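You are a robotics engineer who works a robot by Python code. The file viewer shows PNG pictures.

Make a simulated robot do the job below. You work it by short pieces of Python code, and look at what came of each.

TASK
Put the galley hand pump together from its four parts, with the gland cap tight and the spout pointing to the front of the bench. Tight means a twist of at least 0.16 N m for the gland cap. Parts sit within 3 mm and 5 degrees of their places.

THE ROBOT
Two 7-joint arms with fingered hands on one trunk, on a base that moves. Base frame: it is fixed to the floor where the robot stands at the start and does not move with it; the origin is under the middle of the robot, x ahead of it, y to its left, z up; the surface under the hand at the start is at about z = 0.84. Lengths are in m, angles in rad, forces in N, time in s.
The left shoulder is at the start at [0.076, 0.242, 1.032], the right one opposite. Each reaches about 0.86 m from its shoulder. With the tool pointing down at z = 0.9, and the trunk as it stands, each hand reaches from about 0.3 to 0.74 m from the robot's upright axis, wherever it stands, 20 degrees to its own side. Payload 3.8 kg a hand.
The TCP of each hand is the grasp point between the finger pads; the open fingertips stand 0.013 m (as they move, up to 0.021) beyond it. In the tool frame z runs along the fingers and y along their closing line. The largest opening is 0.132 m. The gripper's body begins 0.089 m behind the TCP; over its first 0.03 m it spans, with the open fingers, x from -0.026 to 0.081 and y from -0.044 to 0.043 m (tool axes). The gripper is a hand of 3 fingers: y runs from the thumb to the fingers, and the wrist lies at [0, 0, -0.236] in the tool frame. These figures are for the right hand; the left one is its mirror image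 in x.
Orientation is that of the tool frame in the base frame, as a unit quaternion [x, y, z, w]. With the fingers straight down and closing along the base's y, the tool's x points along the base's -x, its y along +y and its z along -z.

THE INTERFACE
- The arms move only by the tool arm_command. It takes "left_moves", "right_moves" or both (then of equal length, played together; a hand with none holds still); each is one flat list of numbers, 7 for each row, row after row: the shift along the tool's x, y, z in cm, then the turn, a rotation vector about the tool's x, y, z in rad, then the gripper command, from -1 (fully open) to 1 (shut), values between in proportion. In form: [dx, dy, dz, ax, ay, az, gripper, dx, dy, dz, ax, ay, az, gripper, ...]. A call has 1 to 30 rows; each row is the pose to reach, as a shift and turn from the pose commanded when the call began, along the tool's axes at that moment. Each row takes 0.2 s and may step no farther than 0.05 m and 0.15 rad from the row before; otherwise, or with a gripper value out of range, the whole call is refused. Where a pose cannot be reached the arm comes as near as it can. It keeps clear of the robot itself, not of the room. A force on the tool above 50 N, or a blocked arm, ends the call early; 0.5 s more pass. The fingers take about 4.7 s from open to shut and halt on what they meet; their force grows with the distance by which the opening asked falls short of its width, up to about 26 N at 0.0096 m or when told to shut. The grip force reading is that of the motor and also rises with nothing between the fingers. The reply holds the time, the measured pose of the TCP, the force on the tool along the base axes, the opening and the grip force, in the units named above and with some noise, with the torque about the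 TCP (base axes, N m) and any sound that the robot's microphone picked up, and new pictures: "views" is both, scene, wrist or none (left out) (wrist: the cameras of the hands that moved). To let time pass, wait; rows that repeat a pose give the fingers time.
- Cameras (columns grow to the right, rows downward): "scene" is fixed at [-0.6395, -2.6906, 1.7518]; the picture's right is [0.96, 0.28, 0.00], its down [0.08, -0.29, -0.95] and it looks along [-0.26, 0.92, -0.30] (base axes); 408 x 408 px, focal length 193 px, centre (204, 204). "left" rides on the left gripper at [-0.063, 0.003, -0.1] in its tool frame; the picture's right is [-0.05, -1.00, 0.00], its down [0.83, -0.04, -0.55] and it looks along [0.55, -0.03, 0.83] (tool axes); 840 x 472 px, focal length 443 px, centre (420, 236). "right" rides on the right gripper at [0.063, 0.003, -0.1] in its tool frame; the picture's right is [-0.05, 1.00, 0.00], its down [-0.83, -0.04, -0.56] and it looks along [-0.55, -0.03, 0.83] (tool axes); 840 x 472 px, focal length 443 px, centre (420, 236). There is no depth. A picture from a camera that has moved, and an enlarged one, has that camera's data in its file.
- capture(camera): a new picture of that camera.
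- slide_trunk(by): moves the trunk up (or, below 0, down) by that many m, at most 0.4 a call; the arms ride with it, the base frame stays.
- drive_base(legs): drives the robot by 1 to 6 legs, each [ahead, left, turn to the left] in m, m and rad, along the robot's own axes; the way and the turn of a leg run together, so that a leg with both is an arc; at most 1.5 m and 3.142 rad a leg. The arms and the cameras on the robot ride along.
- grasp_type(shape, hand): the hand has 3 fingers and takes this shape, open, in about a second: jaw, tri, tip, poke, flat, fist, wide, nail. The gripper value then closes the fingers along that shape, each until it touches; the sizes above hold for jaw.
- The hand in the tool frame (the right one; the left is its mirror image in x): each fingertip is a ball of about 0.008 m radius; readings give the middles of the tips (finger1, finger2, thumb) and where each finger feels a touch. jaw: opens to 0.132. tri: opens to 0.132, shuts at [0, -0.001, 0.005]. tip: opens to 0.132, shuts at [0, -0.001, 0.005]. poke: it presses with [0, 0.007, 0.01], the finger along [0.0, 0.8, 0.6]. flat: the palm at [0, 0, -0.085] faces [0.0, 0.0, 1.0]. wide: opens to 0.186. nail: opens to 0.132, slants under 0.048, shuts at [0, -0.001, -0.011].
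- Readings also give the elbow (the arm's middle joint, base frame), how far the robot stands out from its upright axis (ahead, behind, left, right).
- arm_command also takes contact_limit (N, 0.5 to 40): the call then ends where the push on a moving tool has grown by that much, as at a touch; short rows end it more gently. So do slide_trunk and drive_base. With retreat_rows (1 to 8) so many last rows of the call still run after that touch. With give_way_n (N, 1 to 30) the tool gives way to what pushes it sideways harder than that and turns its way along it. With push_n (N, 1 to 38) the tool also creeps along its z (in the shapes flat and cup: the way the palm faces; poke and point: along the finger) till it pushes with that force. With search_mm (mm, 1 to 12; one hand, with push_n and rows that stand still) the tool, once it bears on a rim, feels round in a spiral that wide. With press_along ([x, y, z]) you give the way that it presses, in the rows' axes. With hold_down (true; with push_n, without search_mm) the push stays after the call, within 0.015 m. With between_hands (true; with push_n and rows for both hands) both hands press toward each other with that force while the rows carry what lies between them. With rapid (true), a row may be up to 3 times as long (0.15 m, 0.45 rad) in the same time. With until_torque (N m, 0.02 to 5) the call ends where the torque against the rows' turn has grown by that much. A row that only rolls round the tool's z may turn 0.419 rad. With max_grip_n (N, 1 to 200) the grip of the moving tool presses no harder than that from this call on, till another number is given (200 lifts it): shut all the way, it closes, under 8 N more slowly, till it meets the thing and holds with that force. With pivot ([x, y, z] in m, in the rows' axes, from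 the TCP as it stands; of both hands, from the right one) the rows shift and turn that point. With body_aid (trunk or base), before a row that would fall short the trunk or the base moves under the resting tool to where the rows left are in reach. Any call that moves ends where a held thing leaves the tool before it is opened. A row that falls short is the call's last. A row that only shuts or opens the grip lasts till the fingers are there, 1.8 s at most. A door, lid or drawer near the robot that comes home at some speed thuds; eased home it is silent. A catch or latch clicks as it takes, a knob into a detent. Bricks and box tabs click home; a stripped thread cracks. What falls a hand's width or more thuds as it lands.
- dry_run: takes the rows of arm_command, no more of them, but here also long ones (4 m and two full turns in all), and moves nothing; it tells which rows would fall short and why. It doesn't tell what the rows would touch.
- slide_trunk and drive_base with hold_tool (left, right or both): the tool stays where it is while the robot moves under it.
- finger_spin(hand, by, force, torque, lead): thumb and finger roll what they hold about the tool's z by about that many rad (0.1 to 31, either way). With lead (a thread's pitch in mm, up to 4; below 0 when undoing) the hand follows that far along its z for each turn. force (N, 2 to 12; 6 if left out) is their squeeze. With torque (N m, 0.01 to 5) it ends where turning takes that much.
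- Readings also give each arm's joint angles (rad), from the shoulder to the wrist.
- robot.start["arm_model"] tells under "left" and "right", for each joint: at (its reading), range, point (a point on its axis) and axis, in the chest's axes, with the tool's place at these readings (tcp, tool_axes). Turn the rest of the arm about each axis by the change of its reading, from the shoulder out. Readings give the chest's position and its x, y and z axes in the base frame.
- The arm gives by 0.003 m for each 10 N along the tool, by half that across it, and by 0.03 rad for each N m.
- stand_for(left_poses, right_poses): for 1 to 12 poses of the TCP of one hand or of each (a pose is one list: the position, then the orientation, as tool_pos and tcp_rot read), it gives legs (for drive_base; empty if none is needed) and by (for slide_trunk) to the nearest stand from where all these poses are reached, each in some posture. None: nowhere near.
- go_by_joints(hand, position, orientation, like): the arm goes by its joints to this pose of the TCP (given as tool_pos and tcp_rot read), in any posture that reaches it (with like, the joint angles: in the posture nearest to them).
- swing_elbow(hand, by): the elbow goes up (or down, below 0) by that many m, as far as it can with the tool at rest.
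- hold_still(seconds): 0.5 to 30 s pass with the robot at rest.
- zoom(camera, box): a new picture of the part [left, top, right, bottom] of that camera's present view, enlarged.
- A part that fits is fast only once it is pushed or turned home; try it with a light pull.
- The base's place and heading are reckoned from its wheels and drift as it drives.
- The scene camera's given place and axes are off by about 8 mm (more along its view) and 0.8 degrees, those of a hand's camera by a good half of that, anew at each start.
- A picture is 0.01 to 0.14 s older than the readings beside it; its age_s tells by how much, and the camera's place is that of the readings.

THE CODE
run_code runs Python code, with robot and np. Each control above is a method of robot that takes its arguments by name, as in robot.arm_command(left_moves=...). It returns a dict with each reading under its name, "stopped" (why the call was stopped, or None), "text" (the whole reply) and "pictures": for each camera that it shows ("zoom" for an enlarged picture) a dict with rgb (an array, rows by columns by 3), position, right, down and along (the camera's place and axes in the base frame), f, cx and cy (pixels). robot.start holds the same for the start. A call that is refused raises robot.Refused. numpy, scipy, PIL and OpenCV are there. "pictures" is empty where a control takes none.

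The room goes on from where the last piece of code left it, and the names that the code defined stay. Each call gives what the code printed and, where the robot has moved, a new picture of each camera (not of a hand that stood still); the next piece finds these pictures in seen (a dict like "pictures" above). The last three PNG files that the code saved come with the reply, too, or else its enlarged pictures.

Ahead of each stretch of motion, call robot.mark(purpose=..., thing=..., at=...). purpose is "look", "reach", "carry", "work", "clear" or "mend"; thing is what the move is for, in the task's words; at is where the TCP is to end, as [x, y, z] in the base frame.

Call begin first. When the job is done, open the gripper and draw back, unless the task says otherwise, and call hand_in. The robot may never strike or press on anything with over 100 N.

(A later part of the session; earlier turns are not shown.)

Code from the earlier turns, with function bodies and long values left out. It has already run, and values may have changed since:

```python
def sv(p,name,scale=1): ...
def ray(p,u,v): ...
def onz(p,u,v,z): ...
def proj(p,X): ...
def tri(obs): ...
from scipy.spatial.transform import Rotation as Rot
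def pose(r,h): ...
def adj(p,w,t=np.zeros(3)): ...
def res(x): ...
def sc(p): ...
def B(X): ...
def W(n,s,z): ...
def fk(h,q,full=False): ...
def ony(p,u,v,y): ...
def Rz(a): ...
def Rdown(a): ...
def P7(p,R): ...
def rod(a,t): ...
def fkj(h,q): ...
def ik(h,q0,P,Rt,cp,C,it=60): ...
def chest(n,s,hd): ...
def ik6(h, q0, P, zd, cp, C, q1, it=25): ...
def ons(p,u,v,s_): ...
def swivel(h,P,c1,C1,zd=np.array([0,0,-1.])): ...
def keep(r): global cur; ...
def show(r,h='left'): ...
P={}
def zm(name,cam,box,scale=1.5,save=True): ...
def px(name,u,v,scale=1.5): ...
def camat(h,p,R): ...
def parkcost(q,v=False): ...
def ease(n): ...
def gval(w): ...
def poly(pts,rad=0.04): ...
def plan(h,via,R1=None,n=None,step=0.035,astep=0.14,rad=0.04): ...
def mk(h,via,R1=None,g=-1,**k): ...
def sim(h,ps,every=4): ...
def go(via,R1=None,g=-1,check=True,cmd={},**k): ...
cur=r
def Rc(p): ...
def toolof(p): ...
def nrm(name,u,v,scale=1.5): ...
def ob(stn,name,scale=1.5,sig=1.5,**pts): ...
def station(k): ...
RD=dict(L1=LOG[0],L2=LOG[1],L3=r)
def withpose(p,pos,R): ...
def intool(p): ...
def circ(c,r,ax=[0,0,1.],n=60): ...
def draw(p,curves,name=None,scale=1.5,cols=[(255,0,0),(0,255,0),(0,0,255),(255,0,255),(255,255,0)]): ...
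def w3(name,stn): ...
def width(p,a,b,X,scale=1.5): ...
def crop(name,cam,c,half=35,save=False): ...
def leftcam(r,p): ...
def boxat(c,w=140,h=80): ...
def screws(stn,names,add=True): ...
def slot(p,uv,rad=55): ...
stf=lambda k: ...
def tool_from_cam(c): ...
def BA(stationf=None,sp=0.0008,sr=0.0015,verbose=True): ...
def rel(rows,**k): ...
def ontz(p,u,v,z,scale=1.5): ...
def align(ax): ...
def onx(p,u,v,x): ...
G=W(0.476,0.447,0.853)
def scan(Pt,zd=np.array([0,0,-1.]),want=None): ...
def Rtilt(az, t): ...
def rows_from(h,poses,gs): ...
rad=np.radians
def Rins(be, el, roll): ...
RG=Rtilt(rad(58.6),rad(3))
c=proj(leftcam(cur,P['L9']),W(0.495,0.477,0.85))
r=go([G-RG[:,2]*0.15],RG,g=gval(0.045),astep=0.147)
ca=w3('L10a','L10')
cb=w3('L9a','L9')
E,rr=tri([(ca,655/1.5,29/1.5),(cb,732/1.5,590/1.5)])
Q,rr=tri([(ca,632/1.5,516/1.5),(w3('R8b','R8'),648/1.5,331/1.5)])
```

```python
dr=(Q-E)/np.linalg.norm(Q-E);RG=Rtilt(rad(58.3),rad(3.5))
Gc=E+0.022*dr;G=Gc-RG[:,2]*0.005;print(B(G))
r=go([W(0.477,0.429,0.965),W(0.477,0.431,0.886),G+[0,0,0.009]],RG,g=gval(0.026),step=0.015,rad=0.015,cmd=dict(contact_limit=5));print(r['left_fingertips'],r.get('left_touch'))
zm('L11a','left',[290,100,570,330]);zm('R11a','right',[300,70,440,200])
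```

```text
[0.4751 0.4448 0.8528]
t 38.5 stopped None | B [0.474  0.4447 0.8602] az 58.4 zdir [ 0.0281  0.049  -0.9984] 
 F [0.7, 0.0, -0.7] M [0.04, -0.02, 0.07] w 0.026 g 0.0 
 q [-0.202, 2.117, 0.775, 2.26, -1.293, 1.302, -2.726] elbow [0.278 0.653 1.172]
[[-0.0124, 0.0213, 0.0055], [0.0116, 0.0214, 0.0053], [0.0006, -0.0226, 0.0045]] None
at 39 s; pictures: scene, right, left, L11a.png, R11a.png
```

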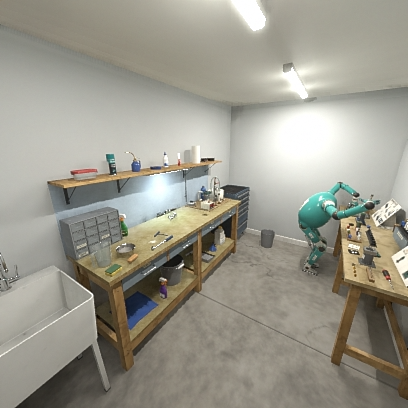

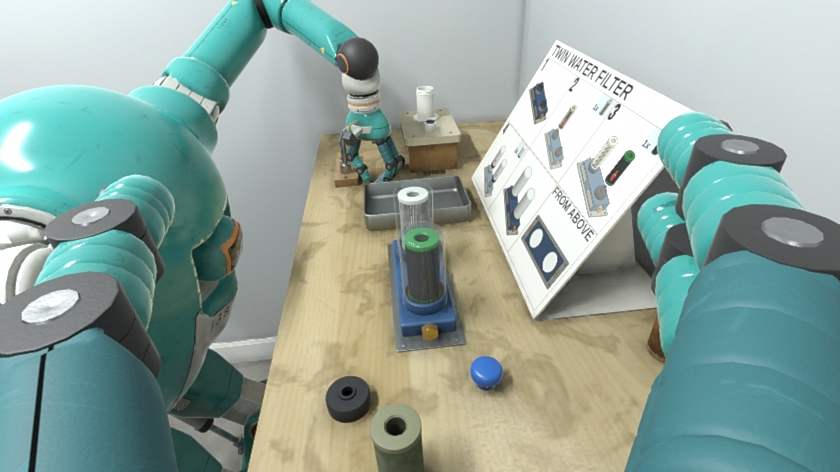

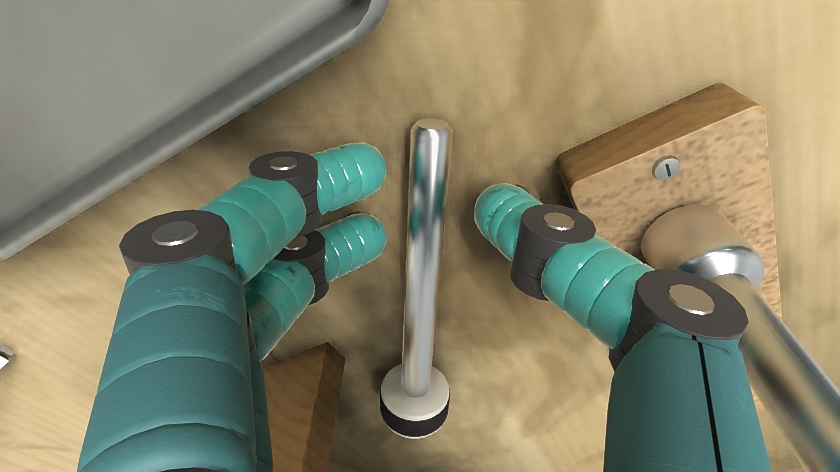

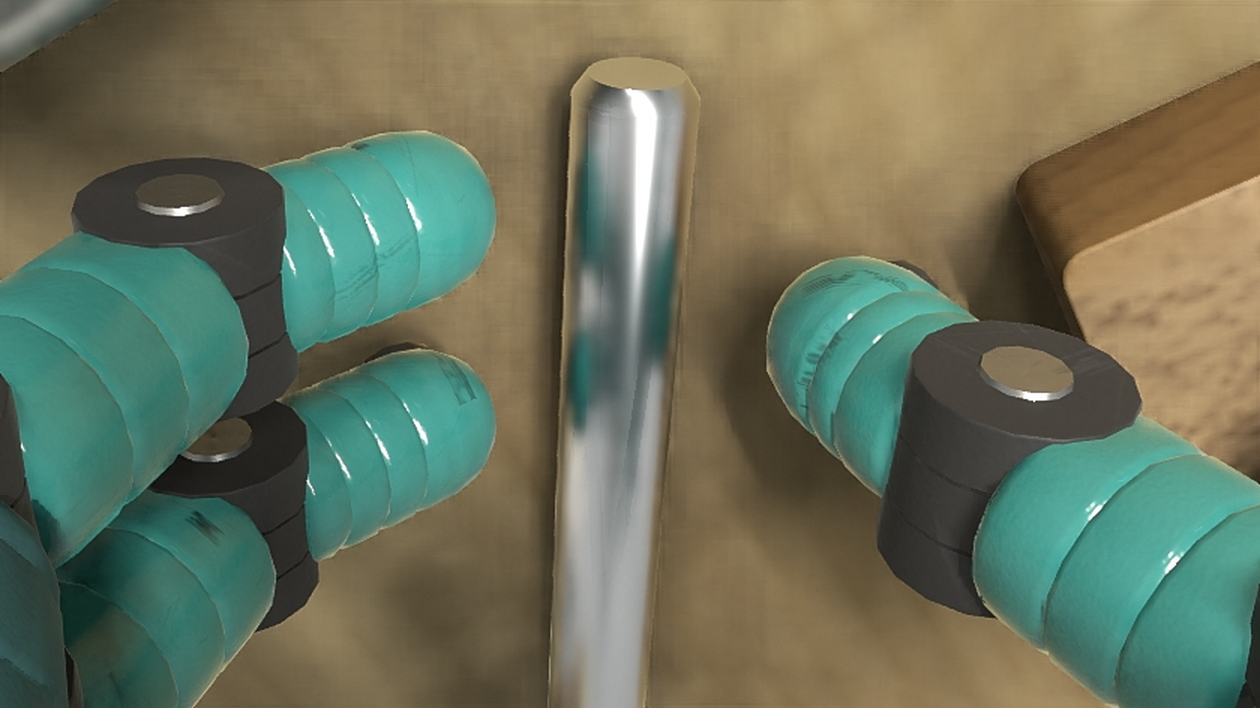

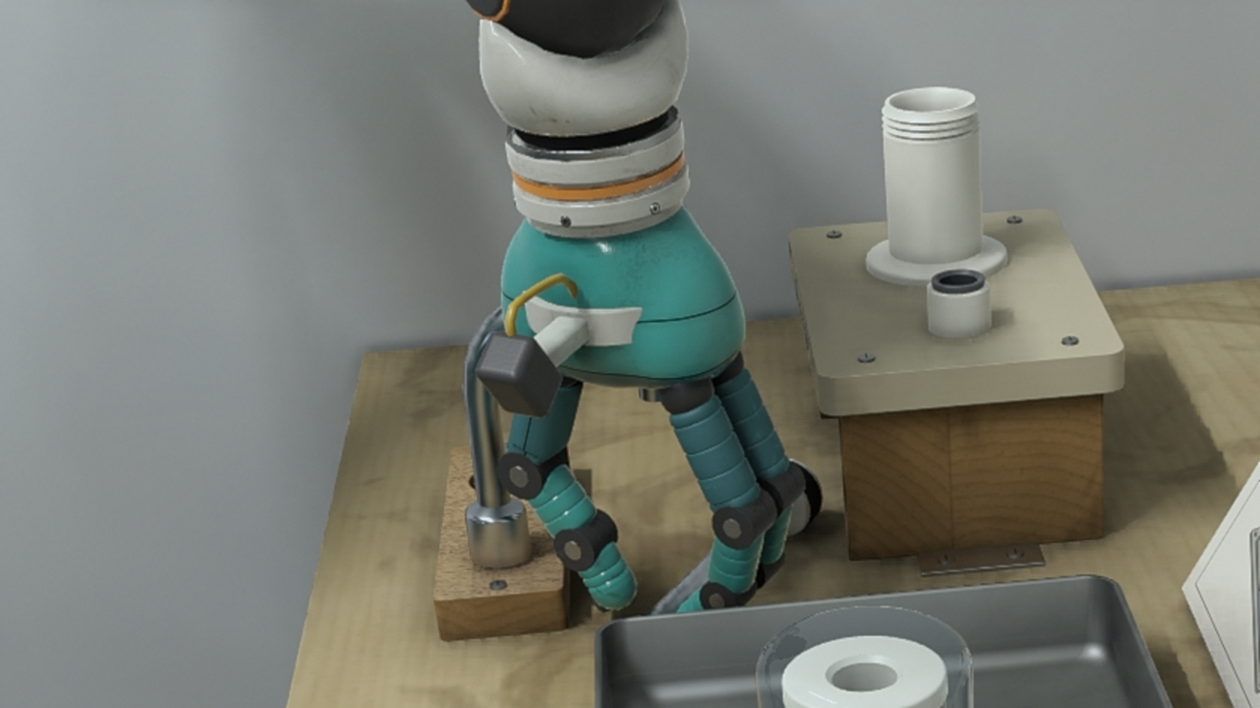

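```python
g=gval(0.026)
r=rel([[0,0,z,0,0,0,g] for z in np.arange(0.1,0.95,0.1)],contact_limit=2.5)
zm('L12a','left',[290,100,570,330]);
```

```text
t 40.9 stopped stopped in row 9 (left hand): the force on the tool changed by as much as was asked; the commanded pose now lies on the row's line, as far along as the tool got | B [0.4736 0.444  0.856 ] az 58.4 zdir [ 0.0309  0.0486 -0.9983] 
 F [0.0, -0.5, 1.4] M [-0.05, 0.0, 0.02] w 0.0257 g 0.0 
 q [-0.215, 2.124, 0.764, 2.262, -1.306, 1.283, -2.723] elbow [0.281 0.651 1.174]
{'left_mean force': None, 'left_fingertips': [[-0.0124, 0.0213, 0.0055], [0.0116, 0.0214, 0.0053], [0.0006, -0.0226, 0.0045]], 'left_touch': [[-0.0166, 0.0204, 0.0144], None, None]} ["left joints allow a turn about the tool's z of: [0.175, -5.934]", "stopped in row 9 (left hand): the force on the tool changed by as much as was asked; the commanded pose now lies on the row's line, as far along as the tool got"]
at 41 s; pictures: scene, right, left, L12a.png
```

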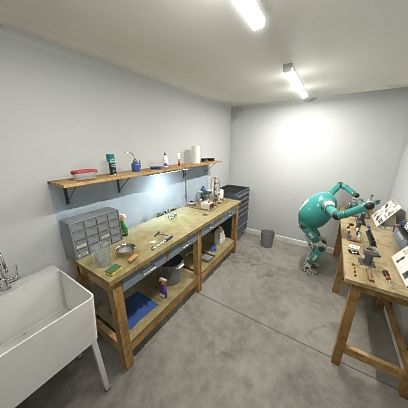

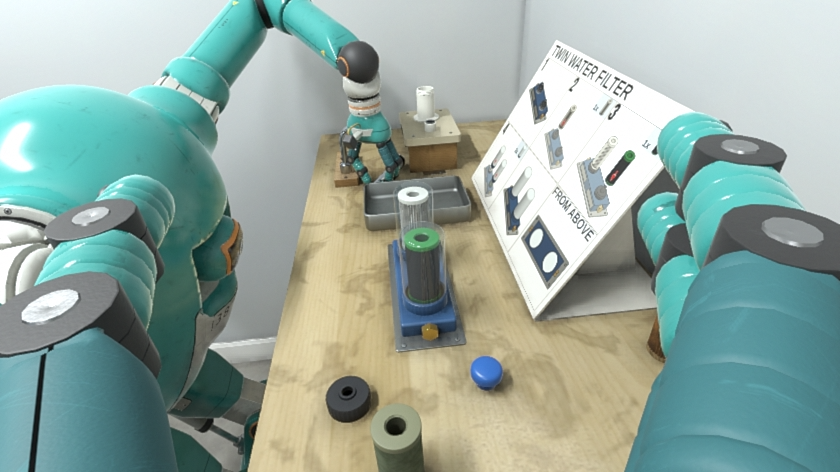

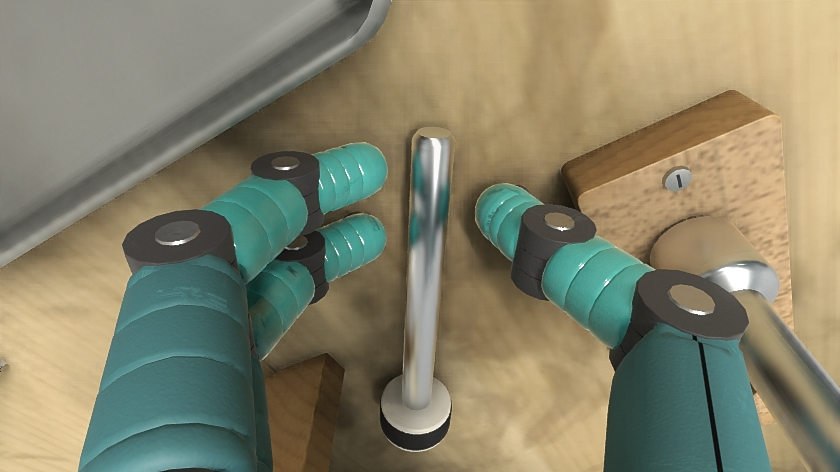

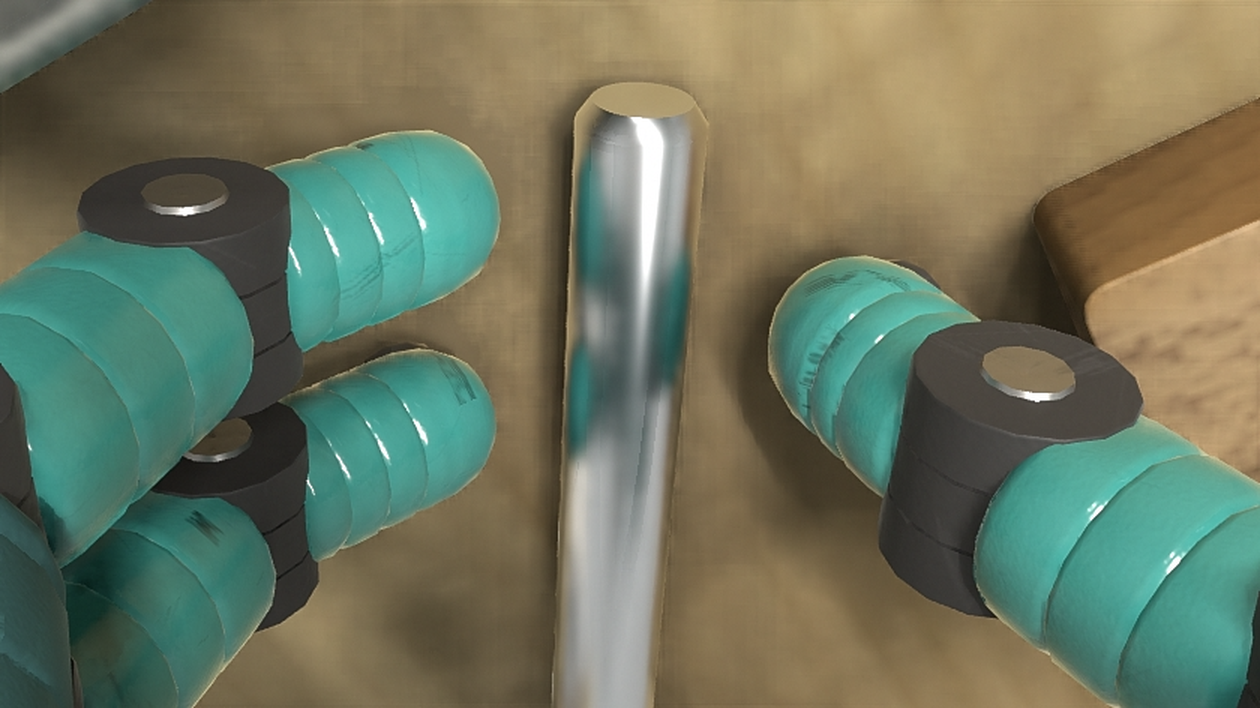

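```python
r=rel([[0,0,0,0,-0.015,0,1],[0,0,0,0,-0.02,0,1]]+[[0,0,0,0,-0.02,0,1]]*5,push_n=3,max_grip_n=14)
zm('L13a','left',[290,100,570,330]);
```

```text
t 42.5 stopped None | B [0.4739 0.444  0.855 ] az 58.5 zdir [ 0.0169  0.0405 -0.999 ] 
 F [0.8, -0.4, 3.2] M [-0.03, 0.03, 0.02] w 0.0071 g 14.4 
 q [-0.216, 2.124, 0.764, 2.253, -1.288, 1.283, -2.737] elbow [0.281 0.651 1.174]
{'left_mean force': [0.28, -0.33, 2.33], 'left_fingertips': [[-0.0126, 0.0109, 0.0054], [0.0118, 0.0106, 0.005], [0.0002, -0.0121, 0.0039]], 'left_touch': [[-0.0121, 0.0059, 0.0086], [0.012, 0.0063, 0.0071], [-0.0002, -0.0062, 0.0062]]} ["left joints allow a turn about the tool's z of: [0.175, -5.934]"]
at 43 s; pictures: scene, right, left, L13a.png
```

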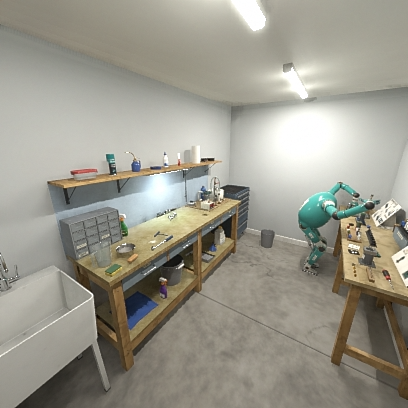

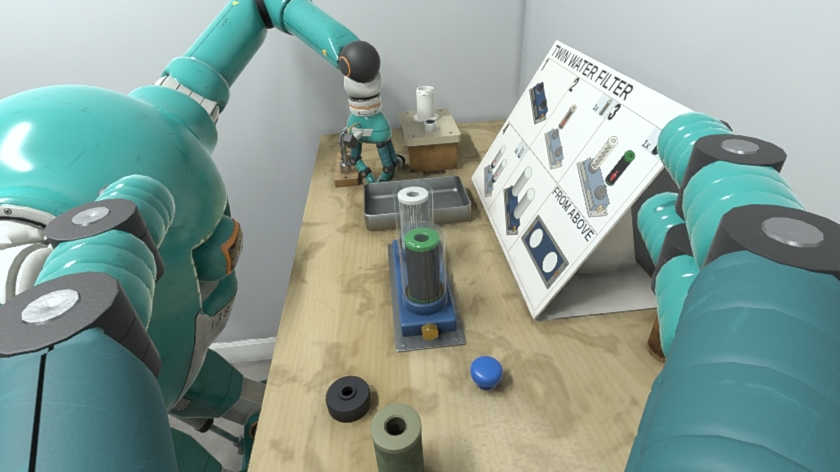

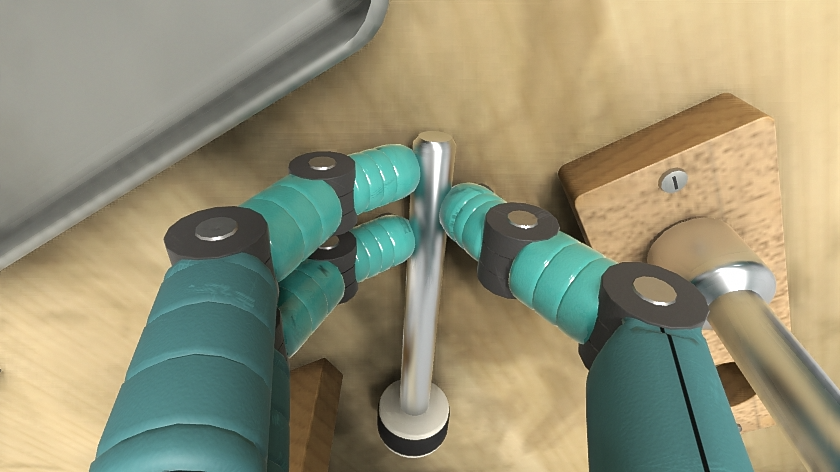

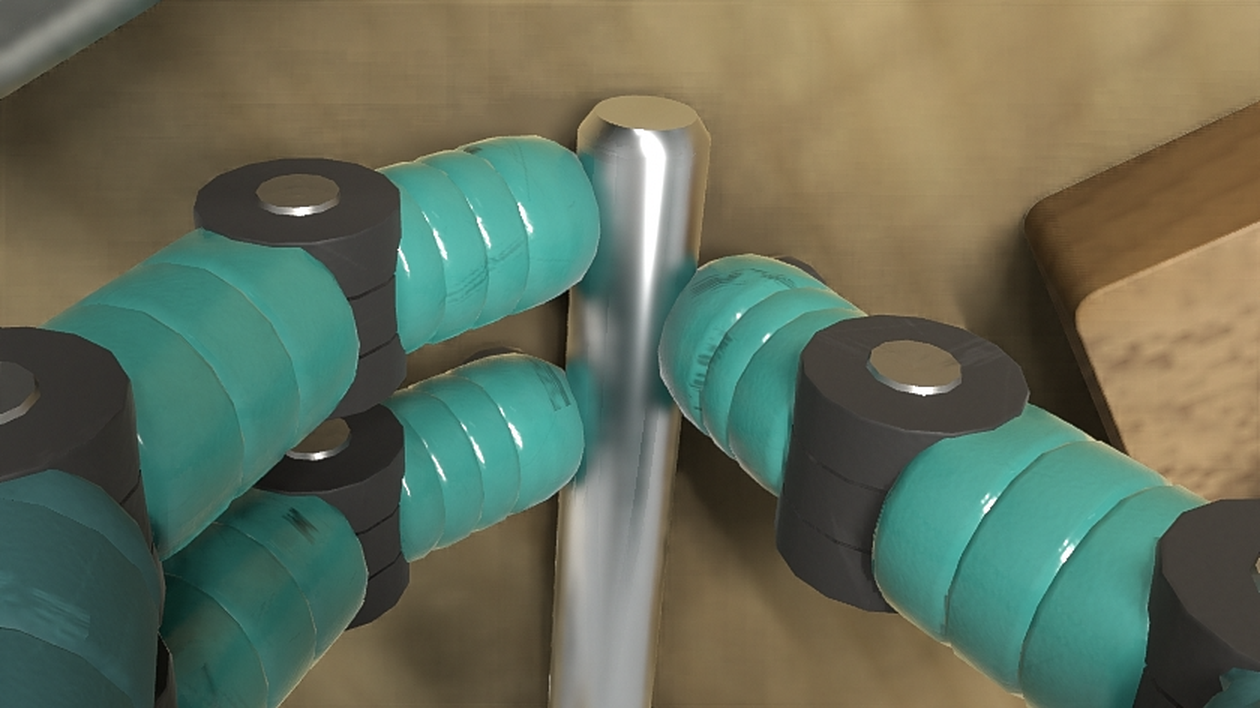

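```python
r=rel([[-z*0.3,0,-z,0,0,0,1] for z in (0.3,0.7,1.1,1.4)])
zm('L14a','left',[130,115,730,470]);
r=keep(robot.hold_still(seconds=1.5));show(r);print({k:r.get(k) for k in ['left_mean force','left_fingertips','left_touch']})
zm('L15a','left',[130,115,730,470]);
```

```text
t 43.7 stopped None | B [0.471  0.4402 0.8668] az 58.4 zdir [ 0.0242  0.0309 -0.9992] 
 F [0.2, 0.2, -0.9] M [0.0, 0.0, 0.03] w 0.007 g 14.2 
 q [-0.183, 2.112, 0.782, 2.26, -1.258, 1.314, -2.731] elbow [0.276 0.649 1.175]
{'left_mean force': None, 'left_fingertips': [[-0.0126, 0.0109, 0.0054], [0.0115, 0.0104, 0.0048], [0.0, -0.0109, 0.0038]], 'left_touch': [[-0.0117, 0.005, 0.0065], [0.0103, 0.0049, 0.0072], [0.0001, -0.0045, 0.0056]]} ["left joints allow a turn about the tool's z of: [0.175, -5.934]"]
t 45.2 stopped None | B [0.4711 0.4404 0.8669] az 58.4 zdir [ 0.0214  0.0313 -0.9993] 
 F [-0.2, -0.5, -0.5] M [0.02, 0.0, 0.03] w 0.0002 g 3.1 
 q [-0.183, 2.112, 0.782, 2.26, -1.258, 1.316, -2.731] elbow [0.276 0.649 1.175]
{'left_mean force': [0.05, -0.12, -0.09], 'left_fingertips': [[-0.0119, 0.0032, 0.0049], [0.0121, 0.0032, 0.0035], [0.0, -0.0029, 0.0024]], 'left_touch': None}
at 45 s; pictures: scene, left, L14a.png, L15a.png
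```

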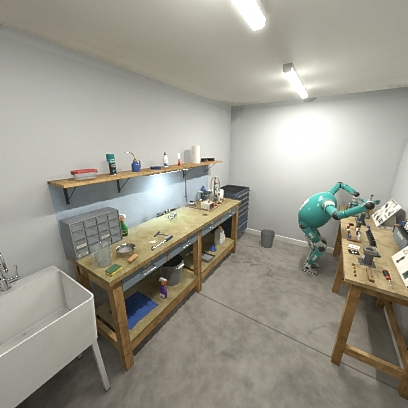

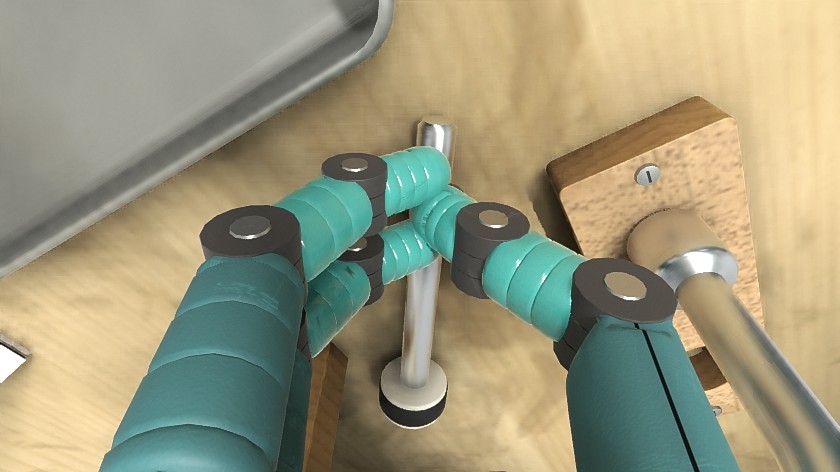

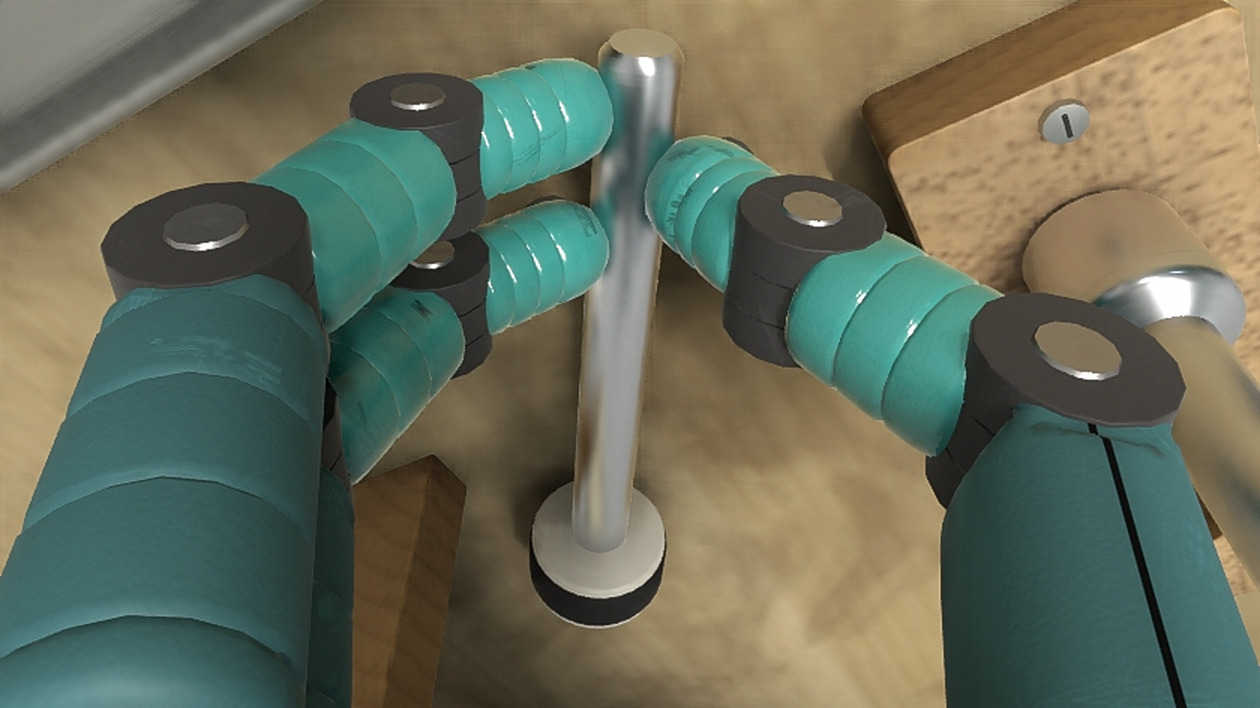

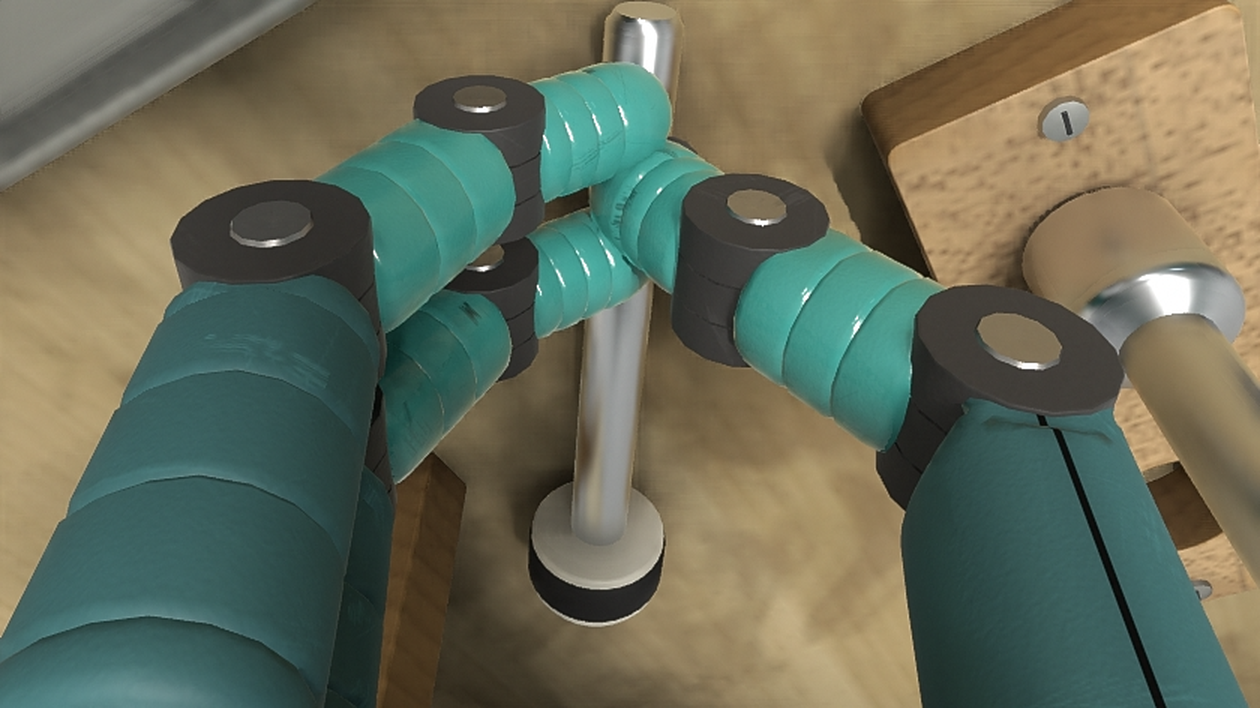

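```python
c=leftcam(cur,P['L15a']);E2=onz(c,644/1.5,10/1.5,0.8463);Q2=onz(c,599/1.5,524/1.5,0.8555);print(B(E2),B(Q2),np.degrees(np.arctan2(*(B(Q2-E2)[1::-1]))))
d2=(Q2-E2)/np.linalg.norm(Q2-E2);G2=E2+0.022*d2;G2[2]=0.857;print(B(G2))
robot.mark(purpose='mend',thing='fallen plunger of the hand pump',at=[float(a) for a in W(0.508,0.437,0.858)])
p0,R0=pose(cur,'left');g=gval(0.026)
ps=[(p0+(G2-p0)*s,R0) for s in (0.02,0.06,0.12,0.25,0.5,0.8,1.0)]
r=rel(rows_from('left',ps,[g]*7),contact_limit=4)
r=rel([[0,0,0,0,0,0,1]]*3,max_grip_n=8)
if r['left_width']>0.005:
    r=go([W(0.508,0.437,0.858)],Rtilt(rad(85),rad(2)),g=1,step=0.008,astep=0.1,cmd=dict(contact_limit=5));print(r['left_fingertips'],r.get('left_touch'))
```

```text
[0.4589 0.4231 0.8463] [0.5187 0.5161 0.8555] 57.23537839166178
[0.4707 0.4415 0.857 ]
t 47.5 stopped None | B [0.472  0.4413 0.8582] az 58.4 zdir [ 0.0214  0.0313 -0.9993] 
 F [1.2, -0.4, -0.8] M [-0.02, -0.02, -0.02] w 0.0253 g 0.0 
 q [-0.202, 2.115, 0.764, 2.265, -1.281, 1.288, -2.73] elbow [0.277 0.65  1.171]
{'left_mean force': None, 'left_fingertips': [[-0.0116, 0.0212, 0.0042], [0.0126, 0.0208, 0.0048], [0.0001, -0.0223, 0.004]], 'left_touch': None} ["left joints allow a turn about the tool's z of: [0.175, -5.934]"]
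t 49.3 stopped None | B [0.4719 0.4412 0.8587] az 58.4 zdir [ 0.0242  0.0309 -0.9992] 
 F [-0.3, 0.2, 1.2] M [-0.02, 0.02, 0.02] w 0.0046 g 5.4 
 q [-0.201, 2.115, 0.766, 2.265, -1.281, 1.288, -2.73] elbow [0.277 0.656 1.175]
{'left_mean force': [-0.06, -0.2, 0.48], 'left_fingertips': [[-0.0116, 0.0086, 0.0048], [0.0113, 0.0099, 0.0053], [-0.0009, -0.0117, 0.0033]], 'left_touch': [[-0.0099, 0.0036, 0.0089], [0.0118, 0.0059, 0.0082], [0.0001, -0.0058, 0.0071]]} ["left joints allow a turn about the tool's z of: [0.175, -5.934]"]
at 49 s; pictures: scene, right, left
```

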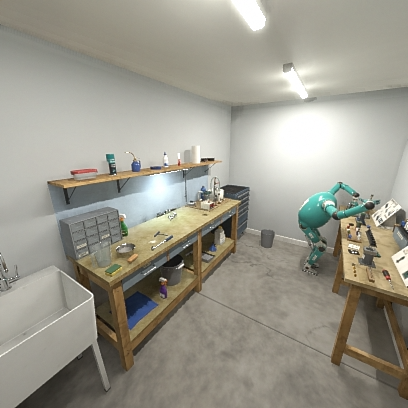

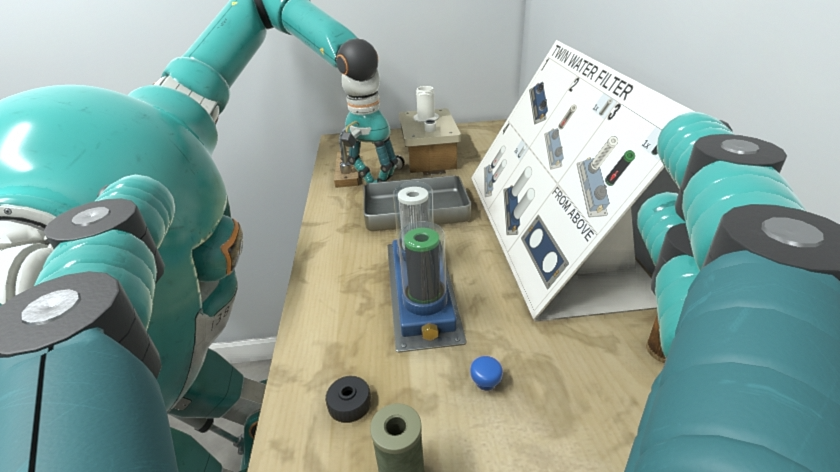

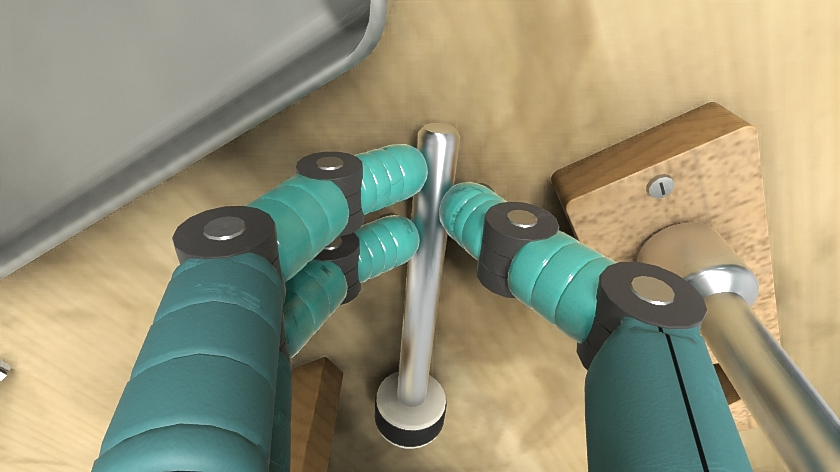

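```python
r=go([W(0.508,0.437,0.8572)],Rtilt(rad(85),rad(1.5)),g=1,step=0.008,astep=0.1,cmd=dict(contact_limit=6));print(r['left_fingertips'],r.get('left_touch'))
```

```text
t 51.5 stopped None | B [0.5067 0.436  0.8582] az 84.7 zdir [-0.0029  0.031  -0.9995] 
 F [-2.3, 0.2, 6.4] M [0.05, 0.02, -0.05] w 0.0069 g 5.0 
 q [-0.237, 2.257, 0.735, 2.11, -1.192, 1.215, -2.363] elbow [0.308 0.625 1.192]
[[-0.0116, 0.0086, 0.0048], [0.0116, 0.0105, 0.0046], [0.0004, -0.0112, 0.0025]] [[-0.0107, 0.0033, 0.0086], [0.0124, 0.0059, 0.0082], [0.0003, -0.0052, 0.0081]]
at 52 s; pictures: scene, right, left
```

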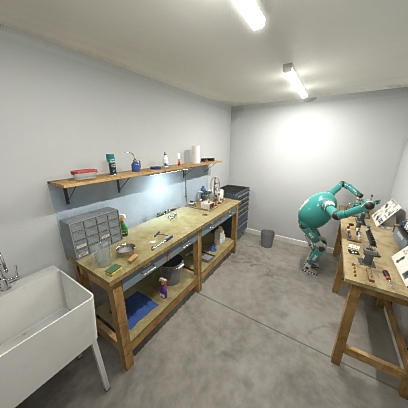

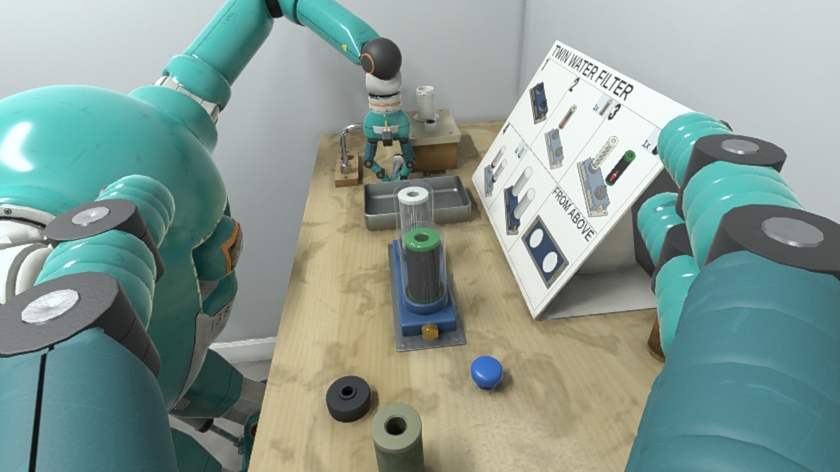

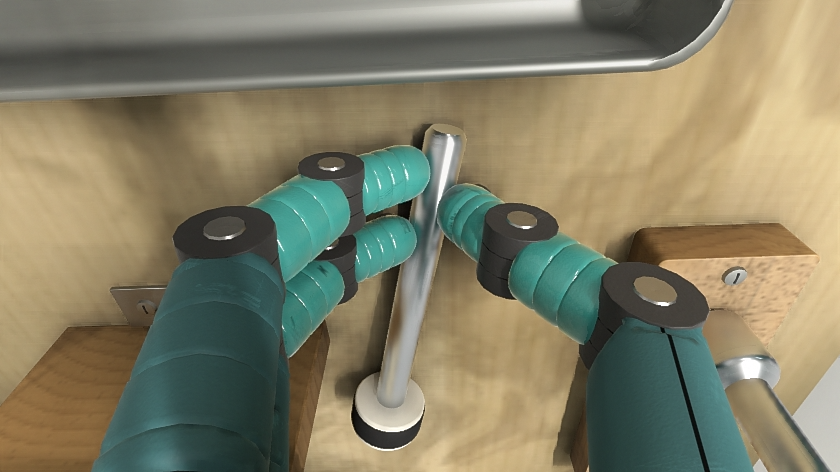

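```python
g=gval(0.04)
r=rel([[0,0,-z,0,0,0,g] for z in (0.05,0.2,0.6,1.3,2.1,2.7,3.0)])
r=keep(robot.grasp_type(shape='nail',hand='left'));show(r);print(r['left_fingertips'],r['left_shape'])
zm('L16a','left',[130,80,730,470]);zm('R16a','right',[315,110,455,190]);
```

```text
t 55.1 stopped None | B [0.5061 0.4359 0.8864] az 84.7 zdir [-0.0026  0.0281 -0.9996] 
 F [0.9, 0.5, -0.2] M [-0.02, 0.01, 0.01] w 0.0408 g 0.0 
 q [-0.173, 2.239, 0.757, 2.094, -1.143, 1.295, -2.377] elbow [0.298 0.626 1.198]
{'left_mean force': None, 'left_fingertips': [[-0.0118, 0.0282, 0.0047], [0.0121, 0.0281, 0.0057], [-0.0005, -0.0289, 0.0032]], 'left_touch': None} ["left joints allow a turn about the tool's z of: [0.524, -5.585]"]
t 56.0 stopped None | B [0.5062 0.4359 0.8862] az 84.7 zdir [-0.0029  0.031  -0.9995] 
 F [-0.4, 0.0, -0.1] M [0.01, 0.01, -0.02] w 0.1268 g 0.0 
 q [-0.175, 2.239, 0.757, 2.094, -1.143, 1.293, -2.377] elbow [0.298 0.627 1.197]
[[-0.0115, 0.0728, 0.0056], [0.0121, 0.0735, 0.0067], [0.0006, -0.0719, 0.0047]] nail
at 56 s; pictures: scene, right, left, L16a.png, R16a.png
```

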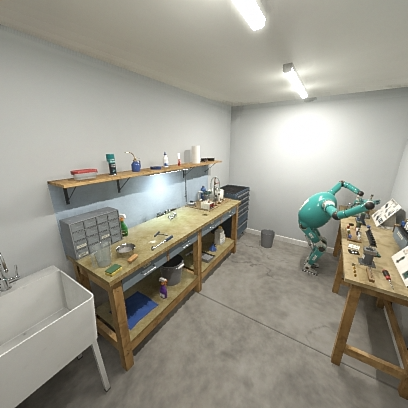

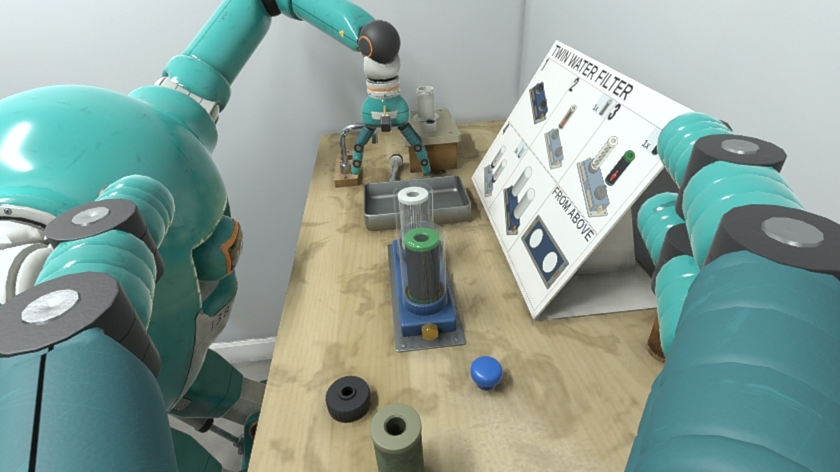

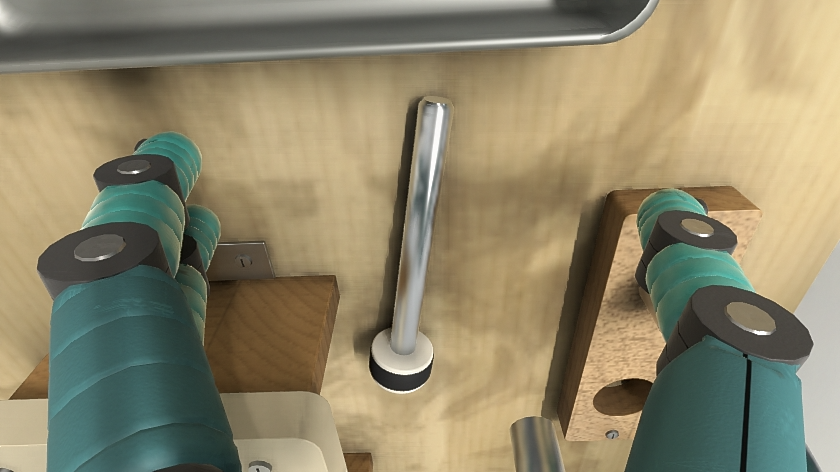

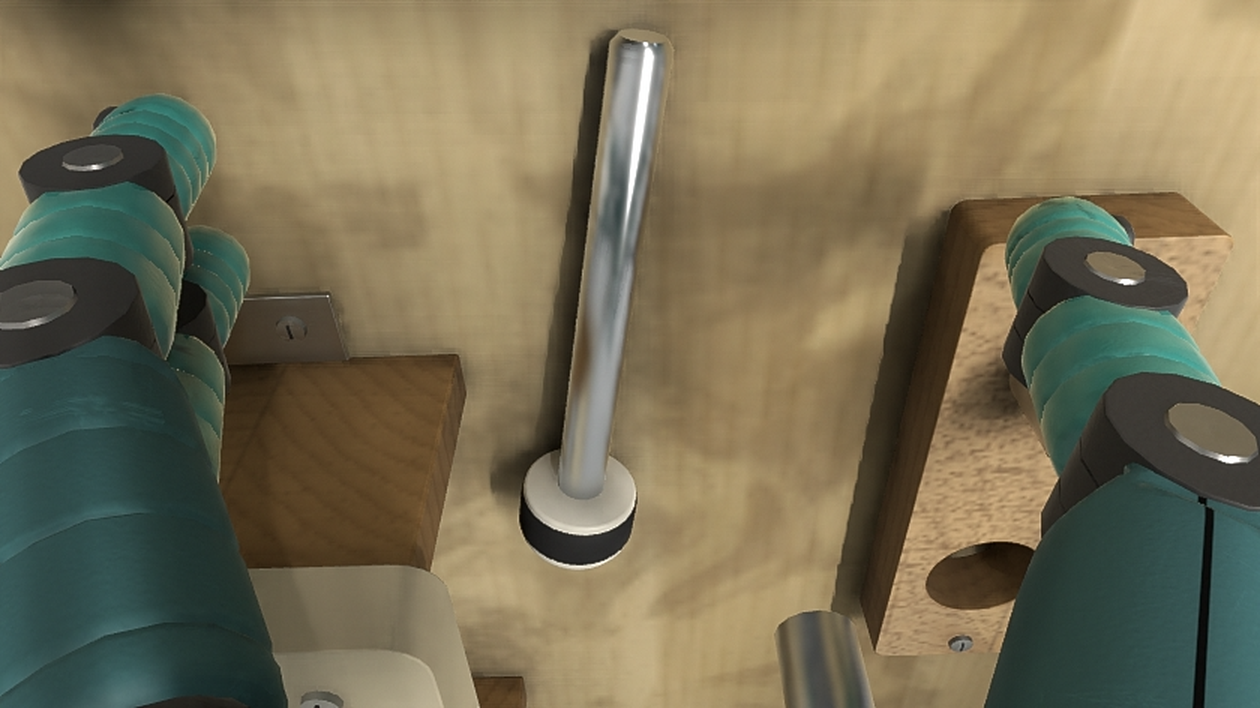

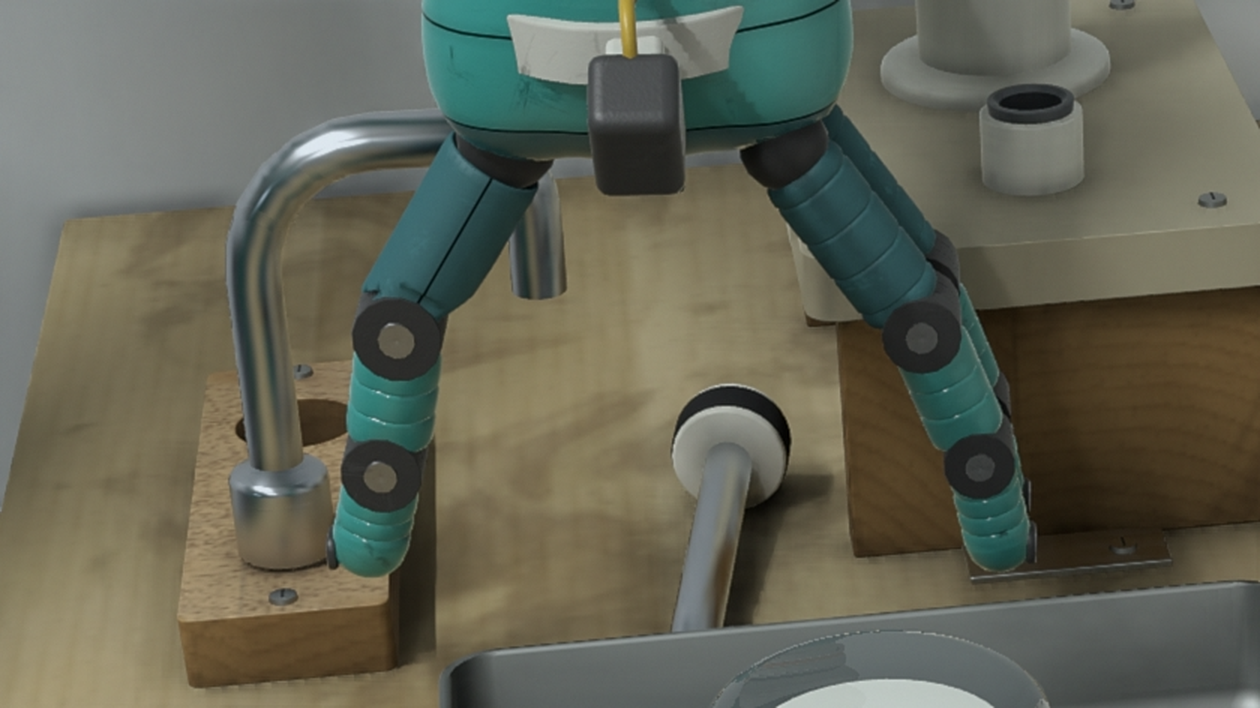

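```python
c=leftcam(cur,P['L16a']);E2=onz(c,641/1.5,36/1.5,0.8463);Q2=onz(c,581/1.5,481/1.5,0.8555);az2=np.arctan2(*(B(Q2-E2)[1::-1]));print(B(E2),B(Q2),np.degrees(az2))
d2=(Q2-E2)/np.linalg.norm(Q2-E2);G2=E2+0.027*d2;print(B(G2))
RG=Rtilt(az2,0);p0,R0=pose(cur,'left');g=gval(0.024)
ps=plan('left',[[G2[0],G2[1],0.868]],RG,n=19)
ps=[(np.array([p[0],p[1],p0[2]+(0.868-p0[2])*((i+1)/19)**2]),R) for i,(p,R) in enumerate(ps)]
r=rel(rows_from('left',ps,[g]*19))
zm('L17a','left',[130,80,730,470]);zm('R17a','right',[315,110,455,190]);
```

```text
[0.5024 0.4153 0.8463] [0.5205 0.5255 0.8555] 80.67480097101024
[0.5068 0.4419 0.8485]
t 62.2 stopped None | B [0.5091 0.4417 0.866 ] az 80.6 zdir [-0.0028 -0.0002 -1.    ] 
 F [-0.5, 0.6, -0.7] M [0.0, -0.03, 0.0] w 0.0241 g 0.1 
 q [-0.211, 2.211, 0.735, 2.098, -1.169, 1.241, -2.477] elbow [0.299 0.632 1.19 ]
{'left_mean force': None, 'left_fingertips': [[-0.0115, 0.0201, -0.0114], [0.012, 0.0198, -0.0112], [0.0003, -0.0212, -0.0126]], 'left_touch': None} ["left joints allow a turn about the tool's z of: [0.524, -5.585]"]
at 62 s; pictures: scene, right, left, L17a.png, R17a.png
```

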